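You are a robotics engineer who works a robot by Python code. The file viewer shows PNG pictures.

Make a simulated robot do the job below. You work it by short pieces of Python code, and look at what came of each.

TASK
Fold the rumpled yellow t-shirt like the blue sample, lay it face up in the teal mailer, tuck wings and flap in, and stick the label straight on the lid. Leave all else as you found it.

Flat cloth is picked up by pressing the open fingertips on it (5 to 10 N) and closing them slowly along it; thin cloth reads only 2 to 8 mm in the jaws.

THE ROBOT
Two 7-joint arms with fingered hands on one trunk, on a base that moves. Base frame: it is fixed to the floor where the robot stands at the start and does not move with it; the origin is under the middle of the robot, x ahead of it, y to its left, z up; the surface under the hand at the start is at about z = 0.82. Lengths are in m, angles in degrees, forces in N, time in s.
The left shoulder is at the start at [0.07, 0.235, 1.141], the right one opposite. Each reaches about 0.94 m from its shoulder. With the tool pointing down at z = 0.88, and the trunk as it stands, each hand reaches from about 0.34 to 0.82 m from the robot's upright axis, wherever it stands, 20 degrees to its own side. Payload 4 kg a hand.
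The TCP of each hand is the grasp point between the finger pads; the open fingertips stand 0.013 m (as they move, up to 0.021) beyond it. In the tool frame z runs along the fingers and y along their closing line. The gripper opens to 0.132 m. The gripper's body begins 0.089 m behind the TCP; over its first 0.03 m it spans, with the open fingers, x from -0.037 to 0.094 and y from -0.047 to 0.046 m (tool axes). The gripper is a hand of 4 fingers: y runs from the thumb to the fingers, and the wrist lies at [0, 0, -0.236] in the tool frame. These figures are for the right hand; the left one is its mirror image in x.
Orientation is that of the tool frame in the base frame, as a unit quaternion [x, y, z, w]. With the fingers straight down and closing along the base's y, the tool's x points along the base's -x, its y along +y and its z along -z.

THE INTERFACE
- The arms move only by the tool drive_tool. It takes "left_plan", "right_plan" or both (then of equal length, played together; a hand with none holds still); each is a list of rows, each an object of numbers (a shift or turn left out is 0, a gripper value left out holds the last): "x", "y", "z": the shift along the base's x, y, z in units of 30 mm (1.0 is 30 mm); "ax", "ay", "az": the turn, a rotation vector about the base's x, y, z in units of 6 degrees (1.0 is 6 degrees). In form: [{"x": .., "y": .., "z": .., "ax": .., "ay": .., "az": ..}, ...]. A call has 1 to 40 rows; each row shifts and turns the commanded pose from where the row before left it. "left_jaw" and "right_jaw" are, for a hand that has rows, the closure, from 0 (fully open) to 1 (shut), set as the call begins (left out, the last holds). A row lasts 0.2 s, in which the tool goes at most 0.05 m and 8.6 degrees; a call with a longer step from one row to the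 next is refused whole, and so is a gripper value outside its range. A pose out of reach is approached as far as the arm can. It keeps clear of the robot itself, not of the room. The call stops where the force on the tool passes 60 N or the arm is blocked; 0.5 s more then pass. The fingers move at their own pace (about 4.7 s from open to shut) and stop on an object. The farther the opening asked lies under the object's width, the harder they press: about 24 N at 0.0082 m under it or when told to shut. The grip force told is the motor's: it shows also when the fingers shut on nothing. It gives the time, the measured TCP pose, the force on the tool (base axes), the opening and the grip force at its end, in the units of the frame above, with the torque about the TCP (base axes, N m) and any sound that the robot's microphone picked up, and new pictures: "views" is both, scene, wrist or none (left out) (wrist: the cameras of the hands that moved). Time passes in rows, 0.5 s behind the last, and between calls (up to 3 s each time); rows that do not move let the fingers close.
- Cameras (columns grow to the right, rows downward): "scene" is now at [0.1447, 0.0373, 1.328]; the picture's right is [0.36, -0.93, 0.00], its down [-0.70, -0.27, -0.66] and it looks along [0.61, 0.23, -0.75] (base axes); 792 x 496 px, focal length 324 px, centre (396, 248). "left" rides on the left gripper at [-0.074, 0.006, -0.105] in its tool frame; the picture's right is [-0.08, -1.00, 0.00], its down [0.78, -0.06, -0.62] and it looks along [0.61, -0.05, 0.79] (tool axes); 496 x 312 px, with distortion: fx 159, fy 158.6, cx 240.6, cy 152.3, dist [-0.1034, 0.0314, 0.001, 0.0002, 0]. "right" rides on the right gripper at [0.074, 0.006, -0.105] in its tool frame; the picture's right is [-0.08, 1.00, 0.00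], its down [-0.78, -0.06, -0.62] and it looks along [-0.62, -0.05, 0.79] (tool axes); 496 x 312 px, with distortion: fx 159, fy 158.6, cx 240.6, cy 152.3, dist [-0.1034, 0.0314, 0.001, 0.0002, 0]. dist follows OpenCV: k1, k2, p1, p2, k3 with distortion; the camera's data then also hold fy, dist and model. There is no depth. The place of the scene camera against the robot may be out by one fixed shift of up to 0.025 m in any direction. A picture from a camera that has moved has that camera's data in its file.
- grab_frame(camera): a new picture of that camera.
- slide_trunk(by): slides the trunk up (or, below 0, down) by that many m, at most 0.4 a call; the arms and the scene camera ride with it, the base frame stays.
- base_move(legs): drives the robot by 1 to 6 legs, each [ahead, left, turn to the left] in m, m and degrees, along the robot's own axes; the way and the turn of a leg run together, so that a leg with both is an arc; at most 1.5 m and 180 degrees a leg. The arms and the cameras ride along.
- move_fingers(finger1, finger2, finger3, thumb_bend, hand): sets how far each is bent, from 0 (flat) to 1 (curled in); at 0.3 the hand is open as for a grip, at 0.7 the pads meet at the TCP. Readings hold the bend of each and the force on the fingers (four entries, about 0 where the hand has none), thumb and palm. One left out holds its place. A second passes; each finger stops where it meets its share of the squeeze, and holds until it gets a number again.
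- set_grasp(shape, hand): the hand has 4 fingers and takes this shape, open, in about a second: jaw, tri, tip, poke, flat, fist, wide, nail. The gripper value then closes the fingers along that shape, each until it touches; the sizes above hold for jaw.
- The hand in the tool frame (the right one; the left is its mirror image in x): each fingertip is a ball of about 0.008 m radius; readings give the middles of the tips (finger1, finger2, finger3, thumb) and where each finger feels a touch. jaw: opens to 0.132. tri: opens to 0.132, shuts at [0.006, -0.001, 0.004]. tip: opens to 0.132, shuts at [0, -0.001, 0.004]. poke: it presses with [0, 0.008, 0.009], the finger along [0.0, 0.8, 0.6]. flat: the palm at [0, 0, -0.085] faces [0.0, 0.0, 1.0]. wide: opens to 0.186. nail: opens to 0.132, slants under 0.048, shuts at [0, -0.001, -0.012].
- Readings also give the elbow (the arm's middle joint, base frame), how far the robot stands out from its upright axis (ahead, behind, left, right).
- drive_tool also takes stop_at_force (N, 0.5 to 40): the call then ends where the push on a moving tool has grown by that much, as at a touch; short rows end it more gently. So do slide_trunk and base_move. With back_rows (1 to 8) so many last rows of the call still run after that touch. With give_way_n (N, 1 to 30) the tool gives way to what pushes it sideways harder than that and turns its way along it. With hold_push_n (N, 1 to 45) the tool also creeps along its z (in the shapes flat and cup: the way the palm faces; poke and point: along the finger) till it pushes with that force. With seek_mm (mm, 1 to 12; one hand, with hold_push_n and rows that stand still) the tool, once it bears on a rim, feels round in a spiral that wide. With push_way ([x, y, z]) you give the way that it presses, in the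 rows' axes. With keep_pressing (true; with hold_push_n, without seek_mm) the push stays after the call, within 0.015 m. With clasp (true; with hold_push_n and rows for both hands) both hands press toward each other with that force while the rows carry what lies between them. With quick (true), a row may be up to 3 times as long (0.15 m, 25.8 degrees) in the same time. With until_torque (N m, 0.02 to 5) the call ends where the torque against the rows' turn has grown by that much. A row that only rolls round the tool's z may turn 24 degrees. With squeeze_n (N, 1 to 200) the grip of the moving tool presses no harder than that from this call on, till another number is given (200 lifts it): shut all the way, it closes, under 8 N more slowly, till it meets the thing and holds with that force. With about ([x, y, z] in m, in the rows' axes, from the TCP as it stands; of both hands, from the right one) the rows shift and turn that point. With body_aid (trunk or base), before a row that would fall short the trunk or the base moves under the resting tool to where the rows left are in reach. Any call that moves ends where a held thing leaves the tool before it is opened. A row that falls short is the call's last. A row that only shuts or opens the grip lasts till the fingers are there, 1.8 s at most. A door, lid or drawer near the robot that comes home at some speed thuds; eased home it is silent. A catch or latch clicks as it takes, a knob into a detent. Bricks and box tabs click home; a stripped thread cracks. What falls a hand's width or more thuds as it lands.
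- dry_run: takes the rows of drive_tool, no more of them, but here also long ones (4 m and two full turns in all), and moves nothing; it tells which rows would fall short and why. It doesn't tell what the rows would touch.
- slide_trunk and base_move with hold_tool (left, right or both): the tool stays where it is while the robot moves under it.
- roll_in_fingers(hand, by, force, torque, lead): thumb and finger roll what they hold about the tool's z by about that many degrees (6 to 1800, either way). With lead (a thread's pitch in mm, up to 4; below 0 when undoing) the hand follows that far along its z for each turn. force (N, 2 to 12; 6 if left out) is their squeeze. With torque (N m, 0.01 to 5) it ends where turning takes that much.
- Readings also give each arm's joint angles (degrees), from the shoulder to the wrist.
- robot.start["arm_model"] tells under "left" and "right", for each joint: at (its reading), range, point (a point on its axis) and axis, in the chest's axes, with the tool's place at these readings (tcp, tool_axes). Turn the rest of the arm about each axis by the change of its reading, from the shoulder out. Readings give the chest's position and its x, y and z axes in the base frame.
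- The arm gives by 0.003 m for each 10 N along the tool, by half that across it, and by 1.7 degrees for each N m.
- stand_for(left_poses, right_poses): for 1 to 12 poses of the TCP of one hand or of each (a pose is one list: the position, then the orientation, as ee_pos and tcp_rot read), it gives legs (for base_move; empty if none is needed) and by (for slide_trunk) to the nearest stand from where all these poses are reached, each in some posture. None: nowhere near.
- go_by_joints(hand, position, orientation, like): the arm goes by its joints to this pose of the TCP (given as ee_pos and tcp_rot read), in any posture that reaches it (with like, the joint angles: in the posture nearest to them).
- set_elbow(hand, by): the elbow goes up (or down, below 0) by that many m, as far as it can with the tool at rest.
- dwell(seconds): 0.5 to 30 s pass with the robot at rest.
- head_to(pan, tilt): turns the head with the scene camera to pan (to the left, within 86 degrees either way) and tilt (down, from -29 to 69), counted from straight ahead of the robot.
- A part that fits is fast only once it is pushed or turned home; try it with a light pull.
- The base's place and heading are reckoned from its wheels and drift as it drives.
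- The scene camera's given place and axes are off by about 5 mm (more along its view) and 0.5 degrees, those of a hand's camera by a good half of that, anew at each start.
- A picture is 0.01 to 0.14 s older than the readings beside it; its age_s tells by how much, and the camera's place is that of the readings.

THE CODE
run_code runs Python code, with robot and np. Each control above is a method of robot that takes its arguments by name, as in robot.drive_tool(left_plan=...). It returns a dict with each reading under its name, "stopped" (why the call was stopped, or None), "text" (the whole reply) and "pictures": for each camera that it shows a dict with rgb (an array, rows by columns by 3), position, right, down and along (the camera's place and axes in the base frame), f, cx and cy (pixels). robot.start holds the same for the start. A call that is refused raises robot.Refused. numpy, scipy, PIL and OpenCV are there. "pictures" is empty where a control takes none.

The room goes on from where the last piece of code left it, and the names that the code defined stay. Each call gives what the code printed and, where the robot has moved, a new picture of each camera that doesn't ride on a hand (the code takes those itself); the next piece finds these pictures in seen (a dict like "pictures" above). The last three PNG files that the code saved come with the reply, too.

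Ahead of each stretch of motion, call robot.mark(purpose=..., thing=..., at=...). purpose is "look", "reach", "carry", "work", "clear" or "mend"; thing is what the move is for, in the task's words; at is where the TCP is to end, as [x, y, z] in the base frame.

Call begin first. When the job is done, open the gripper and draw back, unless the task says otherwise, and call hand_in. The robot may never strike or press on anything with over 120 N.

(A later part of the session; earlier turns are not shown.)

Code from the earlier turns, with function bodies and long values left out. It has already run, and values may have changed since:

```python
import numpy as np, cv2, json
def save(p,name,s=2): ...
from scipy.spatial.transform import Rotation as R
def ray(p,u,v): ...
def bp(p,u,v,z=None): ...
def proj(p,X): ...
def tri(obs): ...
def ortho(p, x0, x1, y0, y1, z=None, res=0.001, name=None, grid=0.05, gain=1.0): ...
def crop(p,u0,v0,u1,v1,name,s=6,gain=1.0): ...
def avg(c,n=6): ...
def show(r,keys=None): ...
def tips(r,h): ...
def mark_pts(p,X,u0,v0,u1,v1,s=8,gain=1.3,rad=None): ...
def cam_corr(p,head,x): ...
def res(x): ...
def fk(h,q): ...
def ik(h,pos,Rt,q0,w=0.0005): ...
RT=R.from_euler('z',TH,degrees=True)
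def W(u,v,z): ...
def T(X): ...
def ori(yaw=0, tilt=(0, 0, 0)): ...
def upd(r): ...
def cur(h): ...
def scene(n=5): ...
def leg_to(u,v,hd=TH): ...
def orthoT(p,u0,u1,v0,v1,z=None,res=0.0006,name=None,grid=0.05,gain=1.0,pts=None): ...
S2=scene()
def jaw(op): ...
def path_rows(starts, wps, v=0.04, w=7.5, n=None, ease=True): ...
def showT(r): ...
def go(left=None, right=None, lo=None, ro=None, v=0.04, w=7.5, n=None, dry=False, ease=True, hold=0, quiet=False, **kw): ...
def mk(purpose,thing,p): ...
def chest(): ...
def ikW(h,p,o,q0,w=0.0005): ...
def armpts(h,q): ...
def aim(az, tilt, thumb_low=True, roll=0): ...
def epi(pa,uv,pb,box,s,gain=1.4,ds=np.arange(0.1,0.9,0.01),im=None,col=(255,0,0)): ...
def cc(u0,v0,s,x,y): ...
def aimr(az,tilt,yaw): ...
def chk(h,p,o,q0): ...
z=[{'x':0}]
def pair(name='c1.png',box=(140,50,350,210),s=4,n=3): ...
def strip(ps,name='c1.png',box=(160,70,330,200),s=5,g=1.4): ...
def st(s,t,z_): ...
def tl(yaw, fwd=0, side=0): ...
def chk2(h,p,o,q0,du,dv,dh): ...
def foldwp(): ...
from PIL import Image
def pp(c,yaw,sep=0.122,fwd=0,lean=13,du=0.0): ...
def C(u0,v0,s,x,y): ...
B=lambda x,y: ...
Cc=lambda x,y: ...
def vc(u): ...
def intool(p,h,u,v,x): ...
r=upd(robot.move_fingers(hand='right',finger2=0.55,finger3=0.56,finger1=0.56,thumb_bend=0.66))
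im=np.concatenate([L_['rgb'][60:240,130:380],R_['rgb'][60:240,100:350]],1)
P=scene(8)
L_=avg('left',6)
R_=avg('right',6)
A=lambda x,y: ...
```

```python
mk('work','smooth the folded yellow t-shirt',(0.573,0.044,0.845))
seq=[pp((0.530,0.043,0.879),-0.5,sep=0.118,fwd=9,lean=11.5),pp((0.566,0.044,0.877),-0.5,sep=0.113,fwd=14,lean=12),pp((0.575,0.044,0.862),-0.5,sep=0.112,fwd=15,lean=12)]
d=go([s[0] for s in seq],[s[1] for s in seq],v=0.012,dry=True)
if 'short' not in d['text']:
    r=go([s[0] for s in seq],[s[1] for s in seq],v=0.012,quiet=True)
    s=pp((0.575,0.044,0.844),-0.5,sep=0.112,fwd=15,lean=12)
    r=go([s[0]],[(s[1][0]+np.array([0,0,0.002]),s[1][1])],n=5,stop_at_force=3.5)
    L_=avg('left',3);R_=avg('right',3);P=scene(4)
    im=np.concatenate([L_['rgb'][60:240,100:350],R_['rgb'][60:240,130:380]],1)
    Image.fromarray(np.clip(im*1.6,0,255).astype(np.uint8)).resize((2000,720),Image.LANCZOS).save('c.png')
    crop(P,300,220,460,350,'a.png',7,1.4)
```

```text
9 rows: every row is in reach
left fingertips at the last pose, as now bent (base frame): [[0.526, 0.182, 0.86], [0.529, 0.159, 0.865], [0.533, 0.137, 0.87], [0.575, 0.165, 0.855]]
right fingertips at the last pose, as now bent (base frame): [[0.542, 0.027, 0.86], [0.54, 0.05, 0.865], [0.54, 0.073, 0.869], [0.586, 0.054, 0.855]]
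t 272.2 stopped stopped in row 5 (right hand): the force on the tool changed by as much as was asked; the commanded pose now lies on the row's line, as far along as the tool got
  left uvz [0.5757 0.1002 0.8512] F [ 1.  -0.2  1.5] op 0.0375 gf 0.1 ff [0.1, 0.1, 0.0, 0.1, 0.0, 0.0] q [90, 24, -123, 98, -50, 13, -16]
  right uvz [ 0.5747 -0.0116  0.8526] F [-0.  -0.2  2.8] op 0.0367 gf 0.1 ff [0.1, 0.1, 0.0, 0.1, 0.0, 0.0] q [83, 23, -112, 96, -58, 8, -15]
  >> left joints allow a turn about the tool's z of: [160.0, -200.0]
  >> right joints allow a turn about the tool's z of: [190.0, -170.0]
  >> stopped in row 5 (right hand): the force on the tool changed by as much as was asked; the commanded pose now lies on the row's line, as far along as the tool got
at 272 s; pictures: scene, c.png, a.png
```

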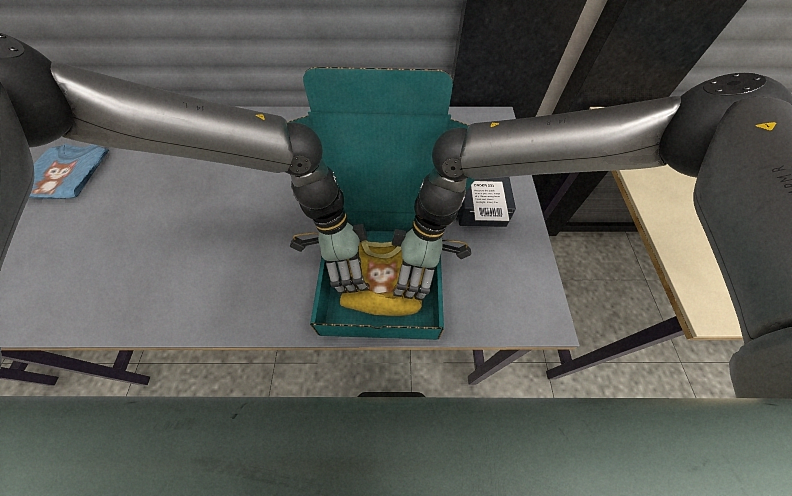

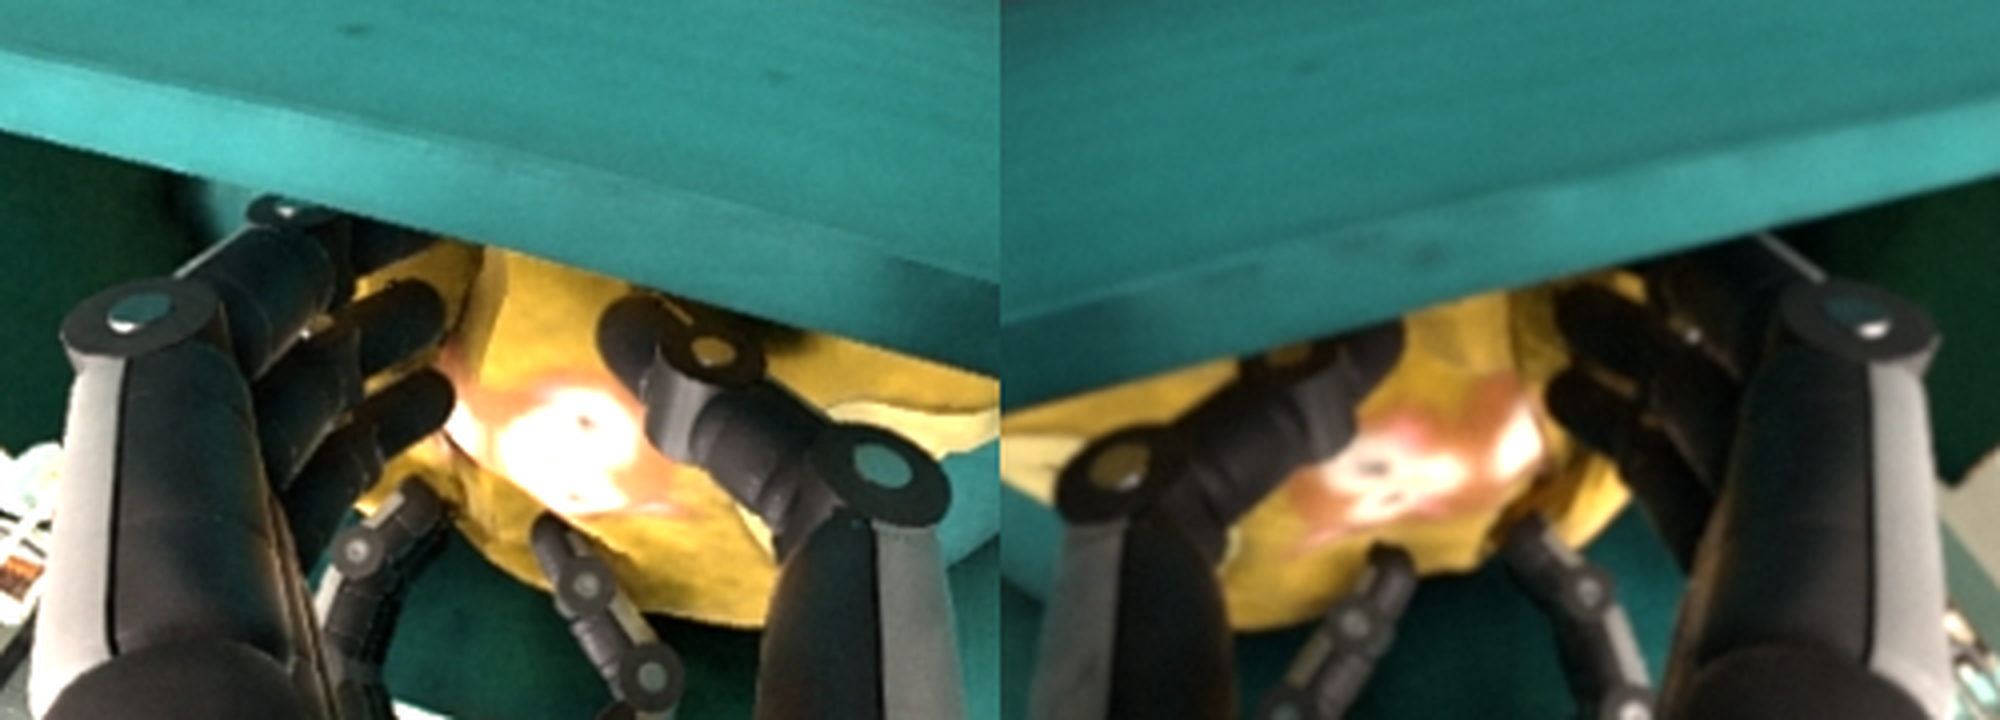

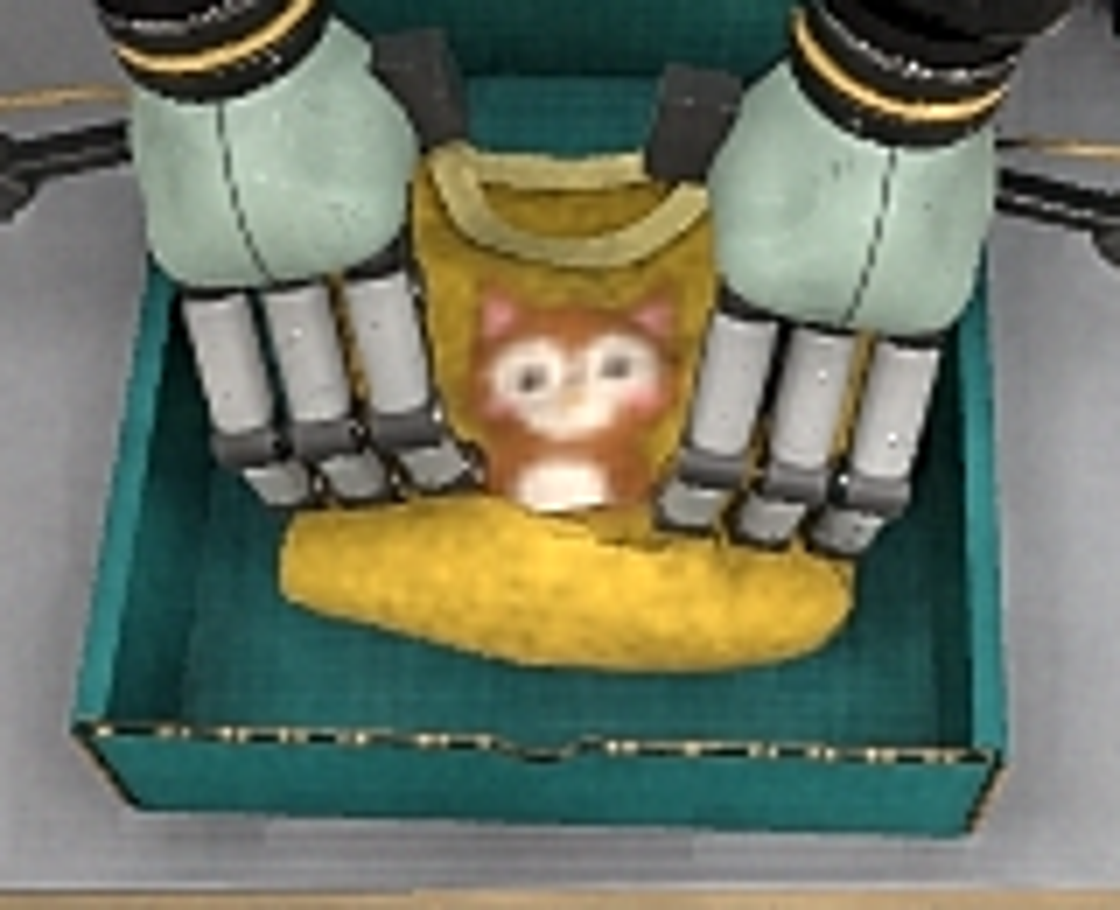

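```python
r=upd(robot.move_fingers(hand='right',finger1=0.22,finger2=0.22,finger3=0.22,thumb_bend=0.57)); showT(r); print(r['right_bend'])
r=upd(robot.move_fingers(hand='left',finger1=0.22,finger2=0.22,finger3=0.22,thumb_bend=0.57)); showT(r)
for h in ('left','right'): print(r[h+'_bend'],r[h+'_fingertips'])
def look2(gain=1.6):
    global L_,R_,P
    L_=avg('left',3);R_=avg('right',3);P=scene(4)
    im=np.concatenate([L_['rgb'][60:240,80:330],R_['rgb'][60:240,150:400]],1)
    Image.fromarray(np.clip(im*gain,0,255).astype(np.uint8)).resize((2000,720),Image.LANCZOS).save('c.png')
    crop(P,300,220,460,350,'a.png',7,1.4)
look2()
```

```text
t 273.5 stopped None
  left uvz [0.5754 0.1001 0.8511] F [ 1.1 -0.2  1.9] op 0.0378 gf 0.1 ff [0.0, 0.1, 0.1, 0.0, 0.0, 0.1] q [90, 24, -123, 98, -50, 13, -16]
  right uvz [ 0.5738 -0.0113  0.8535] F [-2.1  0.2  4.7] op 0.0797 gf 0.2 ff [0.0, 0.1, 0.1, 0.0, 0.0, 0.1] q [83, 23, -112, 96, -58, 8, -15]
[0.35, 0.34, 0.35, 0.58]
t 274.8 stopped None
  left uvz [0.5755 0.1001 0.8511] F [ 0.3 -0.1  1.7] op 0.0848 gf 0.1 ff [0.1, 0.0, 0.0, 0.1, 0.0, 0.0] q [90, 24, -123, 98, -50, 13, -16]
  right uvz [ 0.5743 -0.0114  0.853 ] F [-0.6  0.5  3. ] op 0.0959 gf 0.0 ff [0.1, 0.0, 0.0, 0.1, 0.1, 0.1] q [83, 23, -112, 96, -58, 8, -15]
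[0.34, 0.35, 0.34, 0.57] [[-0.0227, 0.0673, 0.0054], [0.0006, 0.0672, 0.0052], [0.0231, 0.0665, 0.0055], [0.0003, -0.0296, 0.0029]]
[0.23, 0.23, 0.22, 0.58] [[0.0229, 0.0822, 0.0025], [0.0001, 0.0823, 0.0015], [-0.0224, 0.0815, 0.0024], [-0.0006, -0.0276, 0.0009]]
at 275 s; pictures: scene, c.png, a.png
```

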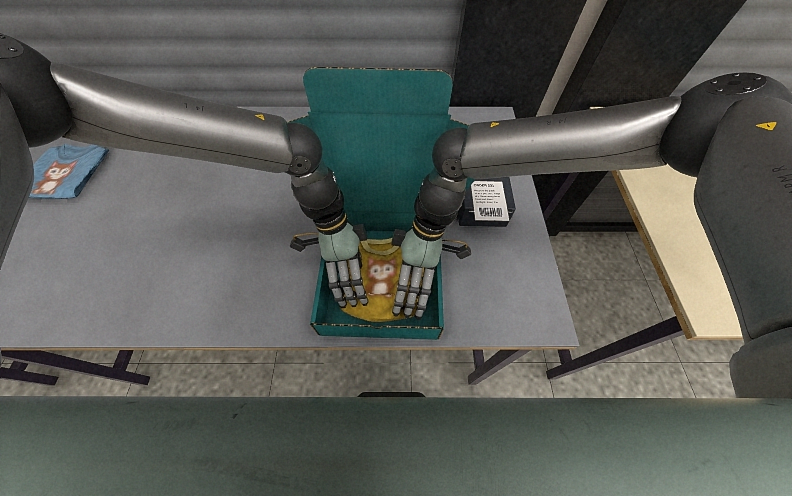

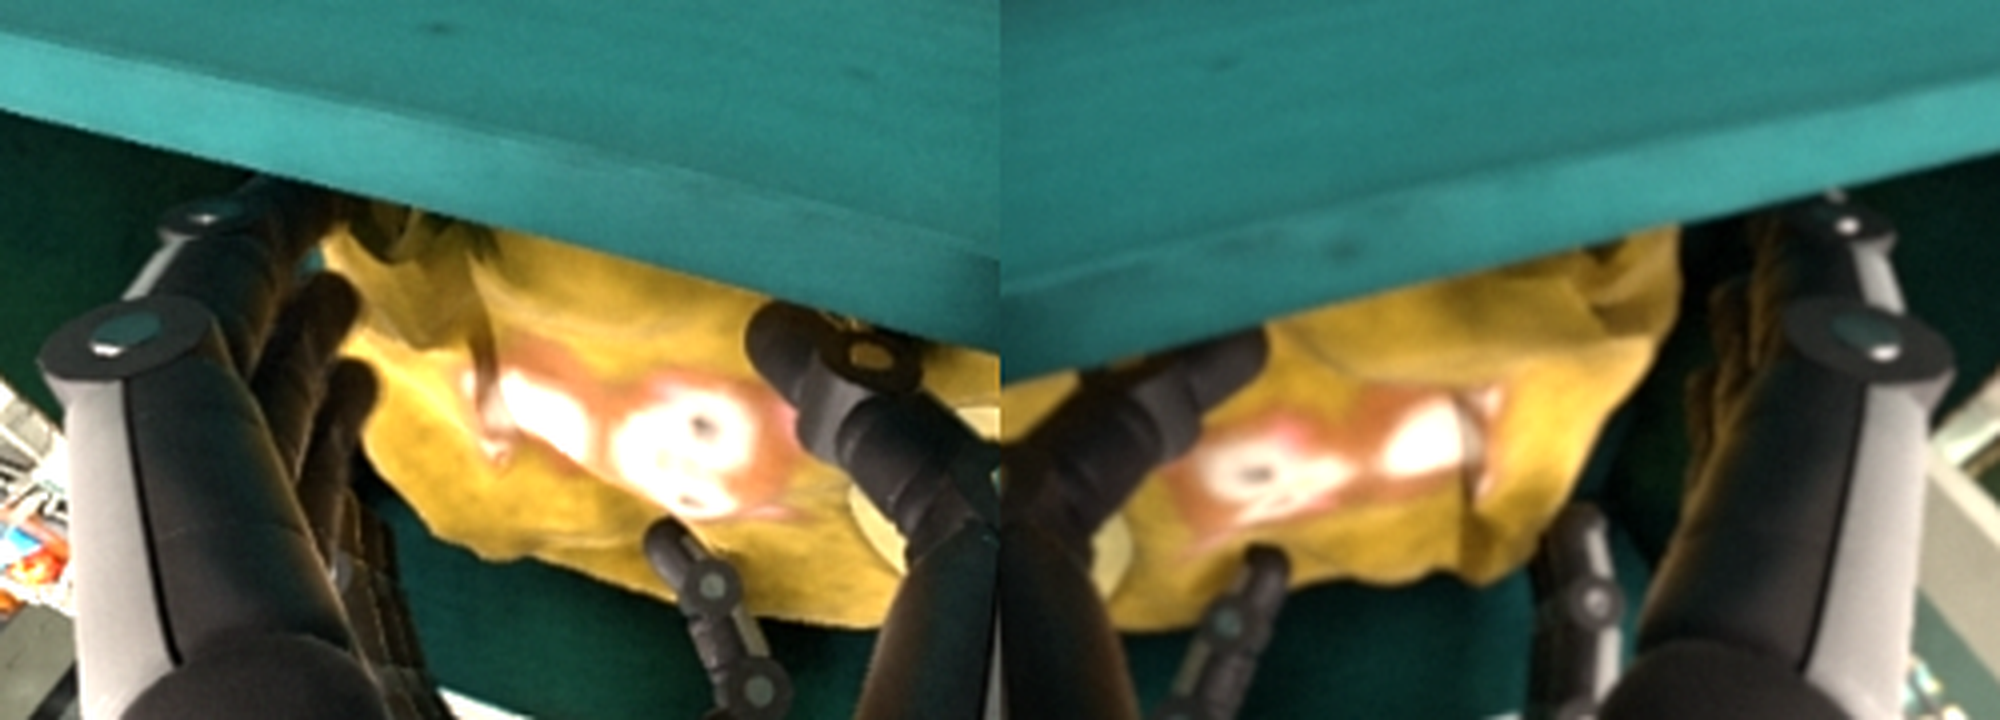

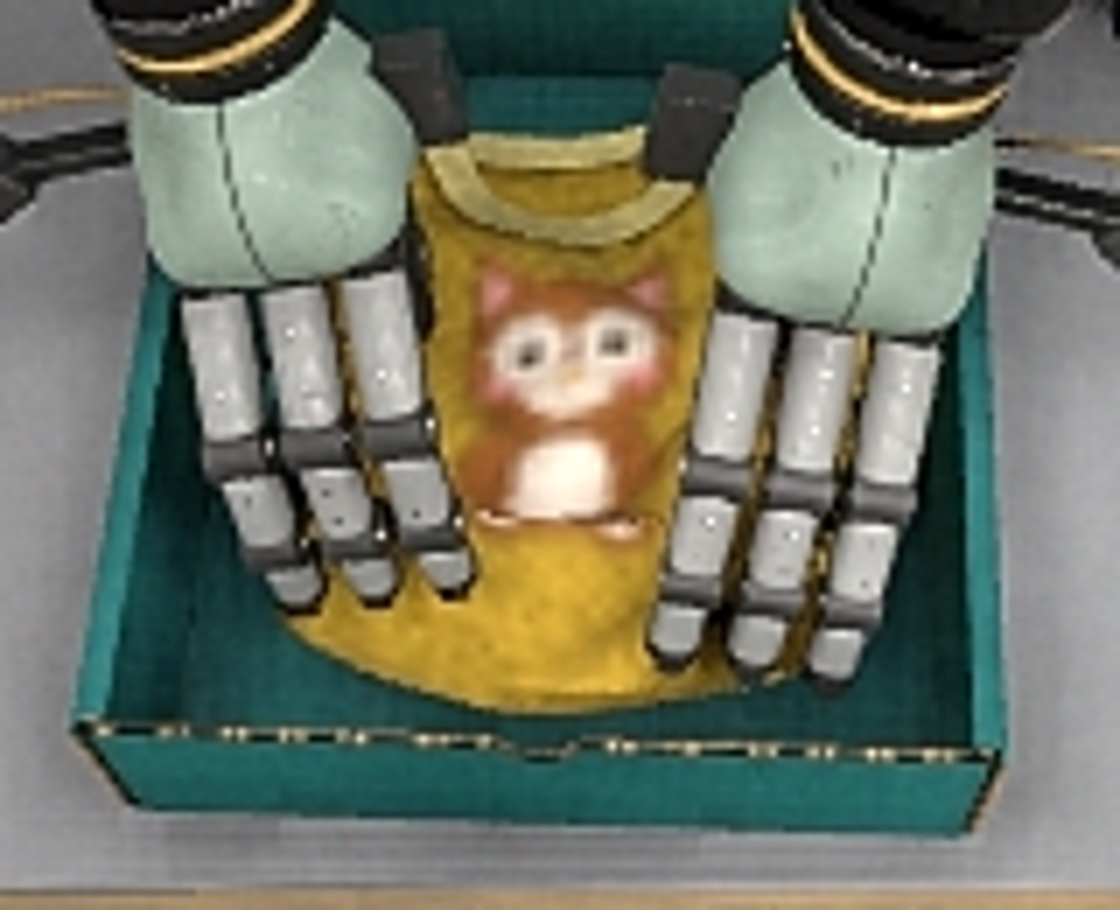

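```python
mk('reach','wings of the teal mailer',(0.62,0.04,1.15))
s0=pp((0.575,0.044,0.852),-0.5,sep=0.112,fwd=15,lean=12)
s1=pp((0.575,0.044,0.90),-0.5,sep=0.114,fwd=13,lean=12)
s2=pp((0.58,0.044,1.00),0,sep=0.24,fwd=5,lean=17)
s3=pp((0.60,0.044,1.13),0,sep=0.40,fwd=-3,lean=25)
d=go([s[0] for s in (s1,s2,s3)],[s[1] for s in (s1,s2,s3)],v=0.035,dry=True)
if 'short' not in d['text']:
    r=upd(robot.drive_tool(left_plan=z*1,right_plan=z*1))
    r=go([s[0] for s in (s1,s2,s3)],[s[1] for s in (s1,s2,s3)],v=0.035)
    L_=avg('left',6);R_=avg('right',6);P=scene(8)
    im=np.concatenate([L_['rgb'],R_['rgb']],0)
    Image.fromarray(np.clip(im*1.3,0,255).astype(np.uint8)).resize((992,1248),Image.LANCZOS).save('c.png')
    orthoT(P,0.43,0.76,-0.1,0.2,z=0.838,res=0.0004,name='a.png',gain=1.4)
    crop(P,250,50,530,350,'b.png',4,1.4)
```

```text
12 rows: every row is in reach
left fingertips at the last pose, as now bent (base frame): [[0.498, 0.321, 1.113], [0.5, 0.3, 1.123], [0.501, 0.279, 1.132], [0.6, 0.311, 1.129]]
right fingertips at the last pose, as now bent (base frame): [[0.534, -0.118, 1.114], [0.533, -0.097, 1.124], [0.53, -0.076, 1.134], [0.641, -0.085, 1.13]]
t 278.8 stopped None
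  left uvz [0.5994 0.2439 1.1297] F [ 0.9 -0.6 -0.1] op 0.0983 gf 0.1 ff [0.0, 0.0, 0.0, 0.1, 0.0, 0.0] q [125, 65, -115, 123, -65, 27, -28]
  right uvz [ 0.6004 -0.1561  1.1296] F [-0.3  0.3 -0.4] op 0.098 gf 0.0 ff [0.1, 0.1, 0.0, 0.0, 0.1, 0.0] q [111, 64, -97, 125, -70, 23, -22]
  >> left joints allow a turn about the tool's z of: [140.0, -200.0]
  >> right joints allow a turn about the tool's z of: [190.0, -150.0]
at 279 s; pictures: scene, c.png, a.png, b.png
```

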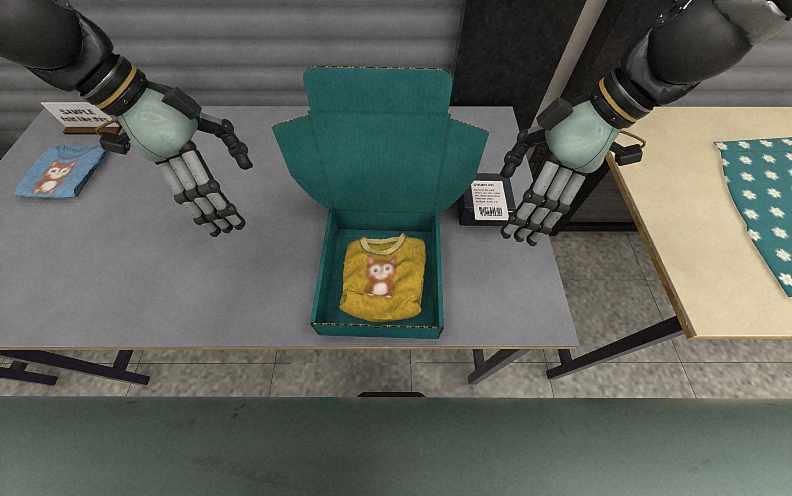

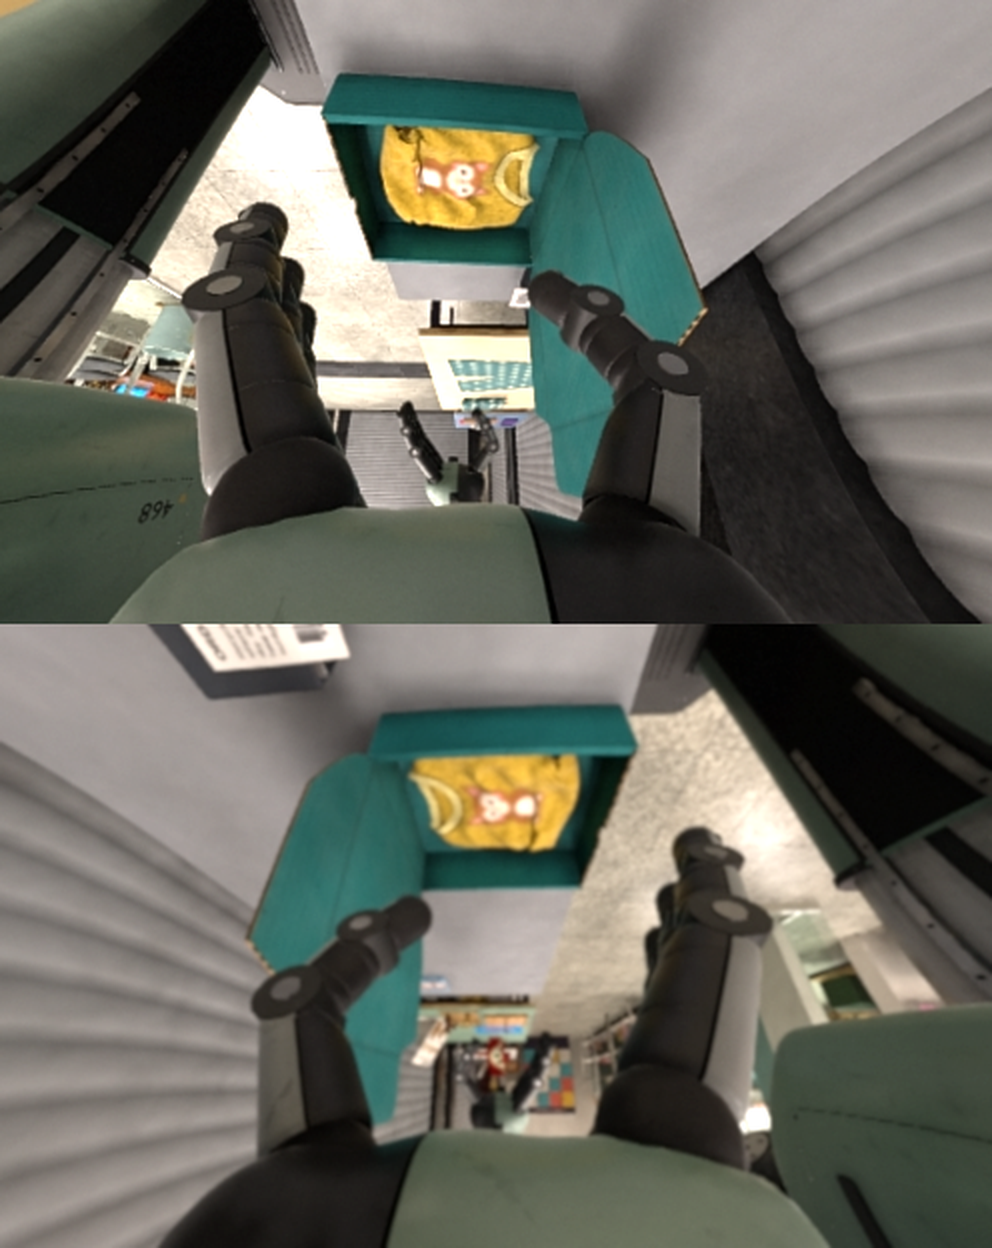

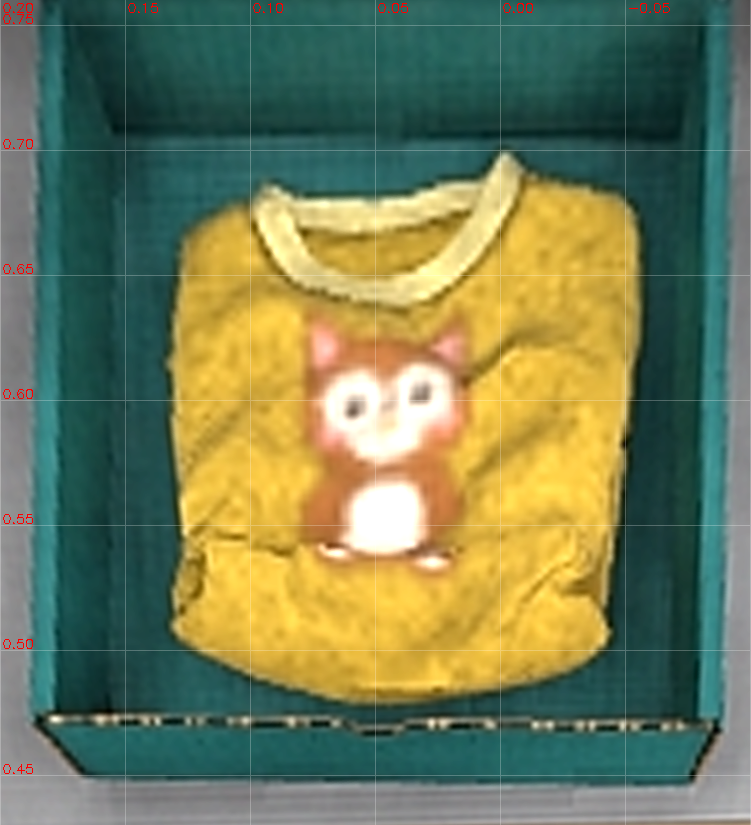

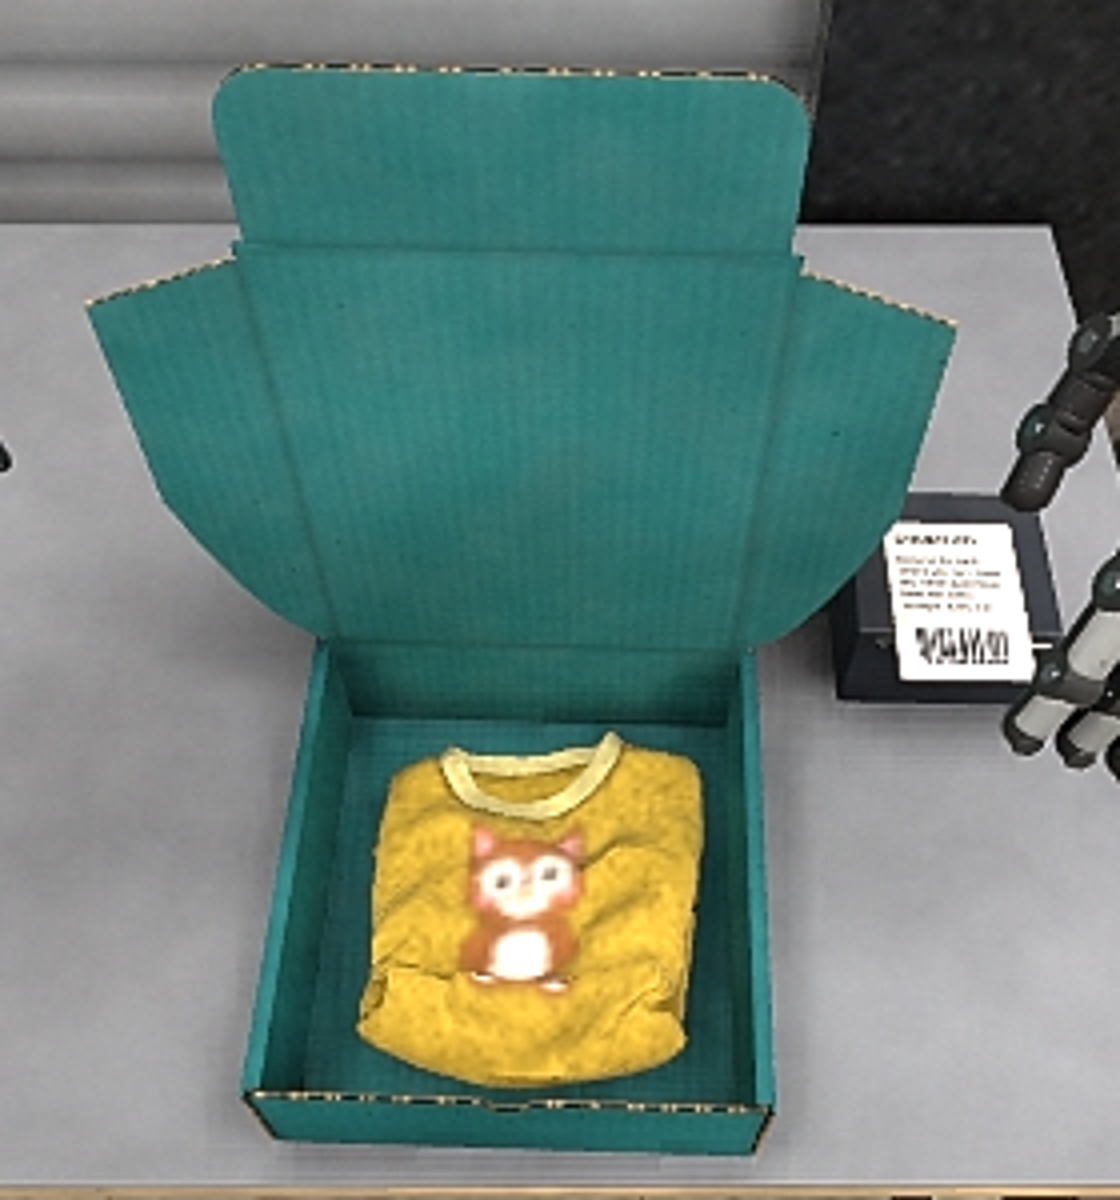

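```python
P2,L2,R2=P,L_,R_
crop(L2,250,40,380,260,'a.png',5,1.4); crop(R2,110,40,240,260,'b.png',5,1.5)
A=lambda x,y:C(250,50,4,x,y); Hh=lambda x,y:(x/2-0.25,y/2-0.25); Hr=lambda x,y:(x/2-0.25,(y-624)/2-0.25)
def tr(nm,o):
    X=tri(o); print(nm,T(X[0]).round(4),np.round(X[1],4)); return T(X[0])
tr('wingL top',[(P2,*A(87,303)),(L2,*Hh(706,311))])
tr('wingR top',[(P2,*A(958,324)),(R2,*Hr(248,940))])
tr('wingL low',[(P2,*A(163,500)),(L2,*Hh(649,159))])
tr('wingR top via L',[(P2,*A(958,324)),(L2,*Hh(537,413))])
tr('FLt',[(P2,*A(243,1093)),(L2,*Hh(323,114))]); tr('FRt',[(P2,*A(775,1108)),(R2,*Hr(637,751))])
tr('BLt',[(P2,*A(315,640)),(L2,*Hh(587,131))]); tr('BRt',[(P2,*A(757,650)),(R2,*Hr(368,753))])
for nm,xy,zz in (('hL',(332,641),0.898),('hR',(747,650),0.898),('FLt',(243,1093),0.898),('FRt',(775,1108),0.898),('FLb',(272,1137),0.82),('FRb',(757,1155),0.82),('ltL',(235,242),1.166),('ltR',(803,257),1.166),('cL',(247,243),1.166),('cR',(792,256),1.166),('wrL',(236,259),1.158),('wrR',(803,272),1.158)):
    print(nm,T(bp(P2,*A(*xy),zz)).round(4))
```

```text
wingL top [0.7193 0.2241 1.1283] [0.0013 0.0013]
wingR top [ 0.7175 -0.139   1.1315] [0.0017 0.0017]
wingL low [0.7192 0.2252 1.0106] [0.0007 0.0007]
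wingR top via L [ 0.7149 -0.1391  1.127 ] [0.0035 0.0035]
FLt [0.4542 0.1721 0.8966] [0.0019 0.0019]
FRt [ 0.4545 -0.0769  0.9025] [0.0033 0.0033]
BLt [0.7167 0.1696 0.8975] [0.0024 0.0024]
BRt [ 0.7219 -0.0834  0.897 ] [0.0024 0.0024]
hL [0.7187 0.1593 0.898 ]
hR [ 0.7182 -0.078   0.898 ]
FLt [0.4552 0.1706 0.898 ]
FRt [ 0.4533 -0.0798  0.898 ]
FLb [0.4553 0.1727 0.82  ]
FRb [ 0.4512 -0.0808  0.82  ]
ltL [0.7125 0.153  1.166 ]
ltR [ 0.7101 -0.0684  1.166 ]
cL [0.7121 0.1482 1.166 ]
cR [ 0.7106 -0.0642  1.166 ]
wrL [0.7128 0.1544 1.158 ]
wrR [ 0.7116 -0.0698  1.158 ]
at 279 s; pictures: a.png, b.png
```

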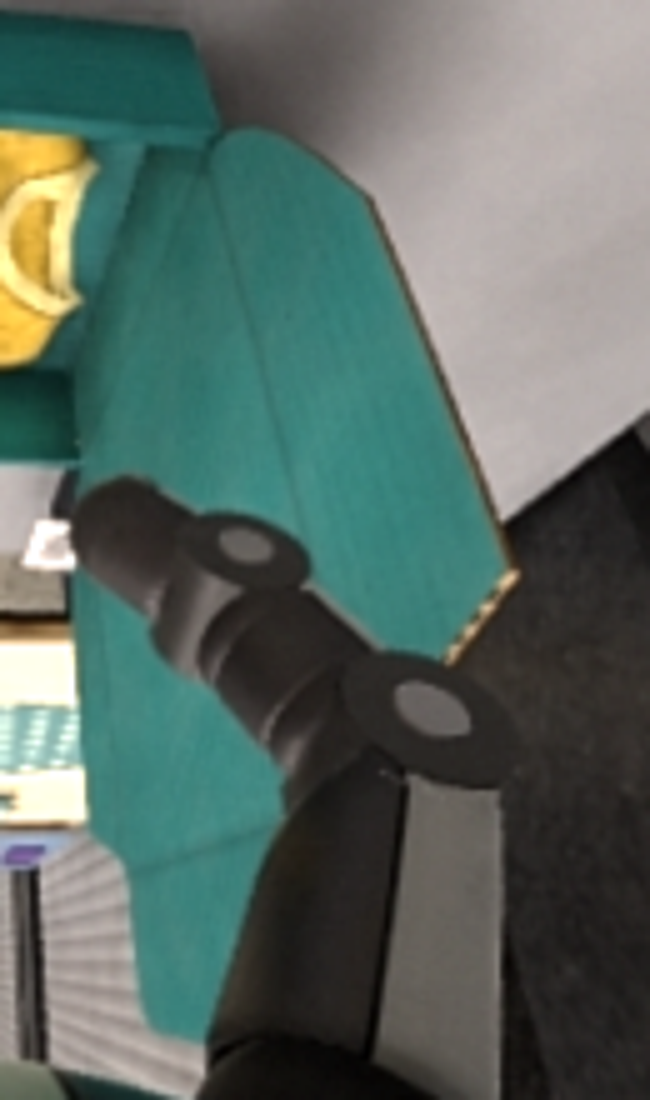

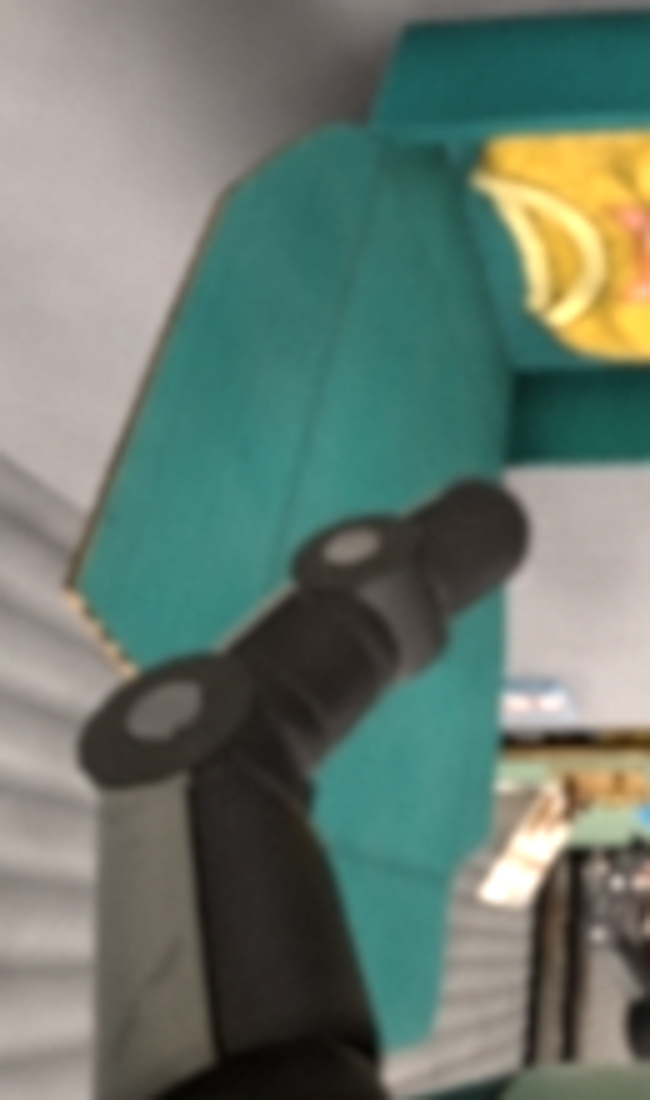

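```python
HC=np.array([0.7195,0.042,0.898]); BYAW=-0.6
def lidf(al):
    a=np.radians(al); Q=R.from_euler('z',BYAW,degrees=True)
    return Q.apply([-np.cos(a),0,np.sin(a)]),Q.apply([-np.sin(a),0,-np.cos(a)]),Q.apply([0,1,0])
def wingpose(s,al,th,gam=16,lam=0,back=0,rho=0.226,w=0.043,du=0,dz=0,off=0):
    er,en,ev=lidf(al); t=np.radians(th); g=np.radians(gam); l=np.radians(lam)
    ew=s*np.cos(t)*ev+np.sin(t)*en; eo=s*np.sin(t)*ev-np.cos(t)*en
    zt=-(np.cos(g)*er+np.sin(g)*ew); yt=-eo
    z2=np.cos(l)*zt-np.sin(l)*eo; y2=np.cos(l)*yt-np.sin(l)*zt*1.0
    y2=y2-z2*(y2@z2); y2/=np.linalg.norm(y2)
    x2=np.cross(y2,z2)
    p=HC+s*0.1105*ev+rho*er+w*ew-back*z2+np.array([du,0,dz])+off*eo
    return p,RT*R.from_matrix(np.array([x2,y2,z2]).T)
def wseq(du=0,dz=0,gam=16,lam=6,end=28):
    S={1:[],-1:[]}
    for s in S:
        S[s].append(wingpose(s,90,0,gam,0,du=du,dz=dz))
        for th in (32,64,95): S[s].append(wingpose(s,90,th,gam,lam*th/95,du=du,dz=dz))
        for al in (70,50,end): S[s].append(wingpose(s,al,95,gam,lam,du=du,dz=dz))
    return S
def dryseq(S):
    rows={}
    for h,s in (('left',1),('right',-1)):
        p,o=cur(h); L=[]
        for q,oo in S[s]:
            q=W(*q); n=3
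            for i in range(n):
                d=(q-p)/n/0.03; a=np.degrees((oo*o.inv()).as_rotvec())/n/6
                L.append(dict(x=d[0],y=d[1],z=d[2],ax=a[0],ay=a[1],az=a[2]))
            p,o=q,oo
        rows[h+'_plan']=[{k:float(v) for k,v in r_.items()} for r_ in L]
    d=robot.dry_run(**rows); print('\n'.join(l for l in d['text'].split('\n') if 'fingertips' not in l)); return d
for du,dz in ((0,0),(0.06,0),(0.12,0)):
    print(du,dz); dryseq(wseq(du,dz))
```

```text
0 0
left hand would fall short: row 15, 16, 17, 18, 19, 20, 21 (row 15: joint 4, 5 at its end (1 is at the shoulder); short by 0.006 m and 1.0 degrees; another posture of the arm reaches the last pose; with body_aid the robot looks for a place from which the rows are in reach)
right hand would fall short: row 16, 17, 18, 19, 20, 21 (row 16: joint 4, 5 at its end (1 is at the shoulder); short by 0.027 m and 7.0 degrees; another posture of the arm reaches the last pose; with body_aid the robot looks for a place from which the rows are in reach)
0.06 0
left hand would fall short: row 17, 18, 19, 20, 21 (row 17: joint 4, 5 at its end (1 is at the shoulder); short by 0.01 m and 2.0 degrees; another posture of the arm reaches the last pose; with body_aid the robot looks for a place from which the rows are in reach)
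right hand would fall short: row 18, 19, 20, 21 (row 18: joint 4, 5 at its end (1 is at the shoulder); short by 0.018 m and 4.0 degrees; another posture of the arm reaches the last pose; with body_aid the robot looks for a place from which the rows are in reach)
0.12 0
left hand would fall short: row 19, 20, 21 (row 19: joint 3, 5 at its end (1 is at the shoulder); short by 0.018 m and 4.0 degrees; another posture of the arm reaches the last pose; with body_aid the robot looks for a place from which the rows are in reach)
right hand would fall short: row 19, 20, 21 (row 19: joint 3, 5, 7 at its end (1 is at the shoulder); short by 0.017 m and 4.0 degrees; another posture of the arm reaches the last pose; with body_aid the robot looks for a place from which the rows are in reach)
at 279 s; pictures: scene
```

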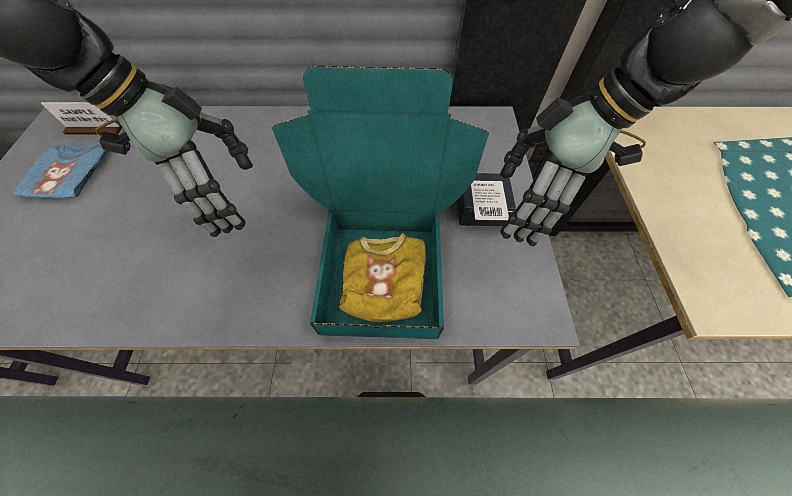

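```python
am=robot.start['arm_model']
for h in ('left','right'):
    print(h,[j['range'] for j in am[h]['joints']] if 'joints' in am[h] else am[h])
print(armpts('left',np.array(r['left_joint angles'])).round(3))
```

```text
left {'at': [-11.09, 134.39, -1.58, 106.28, -60.77, 37.14, -149.99], 'range': [[-66.0, 170.0], [-23.0, 147.0], [-147.0, 147.0], [2.0, 144.0], [-84.0, 84.0], [-115.0, 115.0], [-172.0, 172.0]], 'point': [[0.0664, 0.16, 0.0008], [0.0664, 0.2333, 0.0009], [0.0802, 0.3076, 0.0727], [0.1431, 0.4816, 0.2335], [0.4083, 0.4526, 0.1422], [0.4317, 0.4936, 0.0796], [0.4315, 0.4936, 0.0246]], 'axis': [[0.0, -1.0, -0.002], [0.9819, 0.0004, -0.1894], [-0.1325, -0.7132, -0.6883], [-0.1624, 0.7007, -0.6947], [-0.4012, -0.6901, -0.6023], [-0.866, 0.5001, 0.0038], [0.0043, -0.0002, 1.0]], 'slides': [False, False, False, False, False, False, False], 'tcp': [0.4307, 0.4937, -0.1567], 'tool_axes': [[-1.0, -0.0001, 0.0043], [-0.0001, 1.0, 0.0002], [-0.0043, 0.0002, -1.0]]}
right {'at': [123.34, -1.39, -107.68, 89.61, -71.65, 32.95, 91.41], 'range': [[-66.0, 170.0], [-23.0, 147.0], [-147.0, 147.0], [2.0, 144.0], [-84.0, 84.0], [-115.0, 115.0], [-172.0, 172.0]], 'point': [[0.0664, -0.1645, 0.0002], [0.0664, -0.2378, 0.0], [0.1533, -0.2353, 0.0575], [0.3606, -0.1998, 0.1835], [0.4299, 0.0678, 0.128], [0.4734, 0.0688, 0.0626], [0.474, 0.069, 0.0076]], 'axis': [[0.0, -1.0, -0.002], [0.5522, 0.0017, -0.8337], [0.8335, 0.0232, 0.552], [-0.5322, 0.302, 0.7909], [0.8325, 0.0167, 0.5538], [-0.0213, 0.9998, 0.002], [0.0118, 0.0022, -0.9999]], 'slides': [False, False, False, False, False, False, False], 'tcp': [0.4761, 0.0694, -0.1737], 'tool_axes': [[-0.9999, 0.0034, -0.0118], [0.0033, 1.0, 0.0023], [0.0118, 0.0022, -0.9999]]}
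[[0.217 0.184 1.324]
 [0.216 0.258 1.324]
 [0.251 0.353 1.349]
 [0.361 0.562 1.413]
 [0.552 0.354 1.415]
 [0.586 0.34  1.347]
 [0.589 0.317 1.297]]
at 279 s; pictures: none, as the robot has not moved
```

```python
def track(h,poses,q0,sub=2,verbose=False):
    q=np.array(q0,float); out=[]; prev=None; worst=(0,0)
    for p,o in poses:
        steps=[(p,o)] if prev is None else [(prev[0]+(p-prev[0])*k/sub, R.from_rotvec((o*prev[1].inv()).as_rotvec()*k/sub)*prev[1]) for k in range(1,sub+1)]
        for pp_,oo in steps:
            q,e,a=ikW(h,pp_,oo,q,w=0.002); worst=(max(worst[0],e),max(worst[1],a))
        prev=(p,o); out.append((q.copy(),e,a))
        if verbose: print(h,np.round(p,3),q.round().astype(int),round(e,3),round(a,1),'elb',armpts(h,q)[3].round(2))
    return out,worst
import time; t0=time.time()
for du,dz,lam in ((0,0,22),(0.06,0,22),(0.12,0,6),(0.12,0,22),(0.06,0.12,22),(0.12,0.12,22),(0.06,-0.1,22)):
    S=wseq(du,dz,16,lam); res=[]
    for h,s in (('left',1),('right',-1)):
        o,wst=track(h,S[s],r[h+'_joint angles']); res.append((np.round(wst,3).tolist(),o[-1][0].round().astype(int).tolist()))
    print(du,dz,lam,res)
print(time.time()-t0)
```

```text
0 0 22 [([0.047, 11.412], [-53, -20, 16, 135, -47, -1, -89]), ([0.053, 13.854], [83, 15, -144, 141, -46, -112, 94])]
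0.06 0 22 [([0.025, 3.409], [-42, -20, 16, 131, -46, -9, -87]), ([0.027, 8.324], [85, 14, -144, 135, -52, -112, 102])]
0.12 0 6 [([0.002, 1.108], [85, 18, -144, 128, -41, -112, 94]), ([0.016, 10.29], [85, 13, -144, 126, -24, -112, 79])]
0.12 0 22 [([0.0, 0.037], [45, 51, -121, 124, 74, -23, -50]), ([0.0, 0.078], [40, 44, -118, 123, 80, -27, -58])]
0.06 0.12 22 [([0.055, 13.925], [-38, -20, 18, 141, -51, -10, -76]), ([0.061, 12.48], [98, 13, -144, 141, -43, -112, 96])]
0.12 0.12 22 [([0.03, 4.512], [-25, -20, 18, 141, -53, -28, -71]), ([0.034, 3.023], [83, 32, -120, 141, -81, -112, 107])]
0.06 -0.1 22 [([0.0, 0.029], [30, 44, -120, 108, 80, -13, -46]), ([0.0, 0.049], [24, 39, -114, 107, 81, -15, -53])]
8.171795129776001
at 279 s; pictures: none, as the robot has not moved
```

```python
for du,dz,lam,gam in ((0,-0.13,20,16),(0.06,-0.13,20,16),(0.10,-0.13,20,16),(0.10,-0.13,10,16),(0.13,0,20,16),(0.13,-0.08,20,16),(0.16,-0.05,15,16)):
    print('==',du,dz,lam,gam); dryseq(wseq(du,dz,gam,lam))
S=wseq(0.10,-0.13,16,20)
for h,s in (('left',1),('right',-1)): track(h,S[s],r[h+'_joint angles'],verbose=True)
```

```text
== 0 -0.13 20 16
every row is in reach
== 0.06 -0.13 20 16
every row is in reach
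== 0.1 -0.13 20 16
every row is in reach
== 0.1 -0.13 10 16
every row is in reach
== 0.13 0 20 16
every row is in reach
== 0.13 -0.08 20 16
every row is in reach
== 0.16 -0.05 15 16
every row is in reach
left [0.821 0.195 0.994] [ 103   21 -128   63  -51   37  -41] 0.0 0.0 elb [0.54 0.36 1.38]
left [0.798 0.189 0.994] [ 101   29 -118   73  -56   26  -10] 0.0 0.0 elb [0.53 0.4  1.37]
left [0.782 0.172 0.994] [  97   35 -109   84  -55   14   23] 0.0 0.0 elb [0.51 0.44 1.35]
left [0.778 0.149 0.994] [  93   39 -103   94  -53   -1   56] 0.0 0.0 elb [0.5  0.46 1.33]
left [0.703 0.15  0.966] [  85   53 -108  122  -32  -35   47] 0.0 0.0 elb [0.44 0.52 1.29]
left [0.643 0.151 0.914] [  59   54 -122  125   43  -45  -18] 0.0 0.0 elb [0.4  0.53 1.19]
left [0.601 0.151 0.836] [  34   39 -123   97   81  -19  -38] 0.0 0.0 elb [0.36 0.46 1.08]
right [ 0.818 -0.111  0.994] [  99   21 -117   63  -60   30  -41] 0.0 0.0 elb [ 0.55 -0.31  1.36]
right [ 0.795 -0.105  0.994] [  96   28 -108   74  -62   19   -9] 0.0 0.0 elb [ 0.54 -0.35  1.35]
right [ 0.779 -0.087  0.994] [  92   34 -100   85  -61    7   26] 0.0 0.0 elb [ 0.53 -0.38  1.33]
right [ 0.776 -0.064  0.994] [ 87  36 -94  94 -59  -7  59] 0.0 0.0 elb [ 0.52 -0.39  1.31]
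right [ 0.701 -0.064  0.966] [  79   48 -100  122  -40  -41   53] 0.0 0.0 elb [ 0.47 -0.45  1.27]
right [ 0.64  -0.063  0.914] [  56   47 -121  124   52  -52  -25] 0.0 0.0 elb [ 0.43 -0.44  1.16]
right [ 0.599 -0.062  0.836] [  29   34 -117   97   81  -21  -45] 0.0 0.0 elb [ 0.36 -0.38  1.05]
at 279 s; pictures: scene
```

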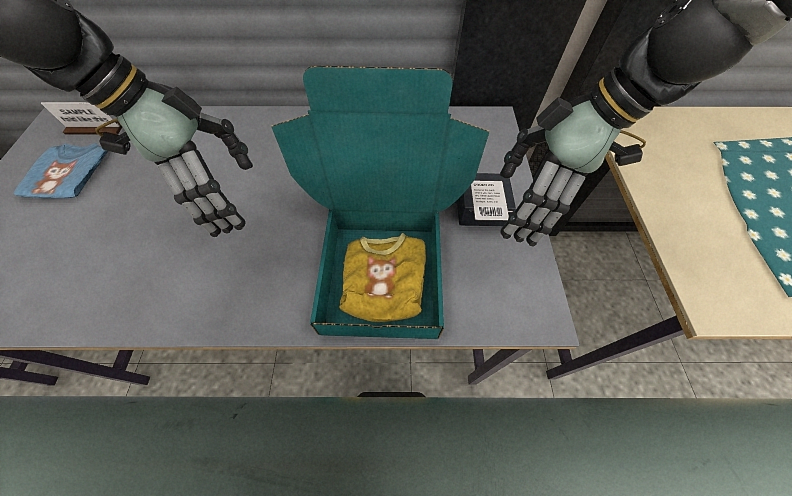

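```python
mk('reach','wings of the teal mailer',(0.72,0.042,1.124))
r=upd(robot.slide_trunk(by=0.12))
r=upd(robot.set_grasp(shape='jaw',hand='left')); r=upd(robot.set_grasp(shape='jaw',hand='right')); showT(r)
dryseq(wseq(0,0,16,20))
a=wingpose(1,90,0,back=0.09,du=-0.02); b=wingpose(1,90,0,back=0.045)
c_=wingpose(-1,90,0,back=0.09,du=-0.018); d_=wingpose(-1,90,0,back=0.045,du=0.002)
r=go([a,b],[c_,d_],lo=0.045,ro=0.045,v=0.014,hold=2)
L_=avg('left',4);R_=avg('right',4);P=scene(4)
im=np.concatenate([L_['rgb'],R_['rgb']],0)
Image.fromarray(np.clip(im*1.3,0,255).astype(np.uint8)).resize((992,1248),Image.LANCZOS).save('c.png')
```

```text
t 282.7 stopped None
  left uvz [0.6003 0.2441 1.2501] F [ 0.6 -0.8  0. ] op 0.1312 gf 0.2 ff [0.0, 0.1, 0.1, 0.0, 0.0, 0.1] q [125, 65, -115, 123, -65, 27, -28]
  right uvz [ 0.5998 -0.1558  1.2493] F [-0.2  0.1 -0.2] op 0.1304 gf 0.0 ff [0.0, 0.0, 0.0, 0.0, 0.0, 0.0] q [112, 64, -98, 125, -69, 23, -22]
every row is in reach
t 286.3 stopped None
  left uvz [0.7207 0.2076 1.1667] F [ 1.2 -0.1 -0.1] op 0.0448 gf 0.2 ff [0.1, 0.0, 0.0, 0.0, 0.0, 0.1] q [112, 40, -118, 95, -60, 24, -33]
  right uvz [ 0.7204 -0.1243  1.1673] F [-0.3  0.2 -0.2] op 0.0451 gf 0.1 ff [0.0, 0.0, 0.1, 0.0, 0.1, 0.0] q [104, 40, -106, 95, -68, 18, -30]
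  >> left joints allow a turn about the tool's z of: [150.0, -210.0]
  >> right joints allow a turn about the tool's z of: [200.0, -150.0]
at 286 s; pictures: scene, c.png
```

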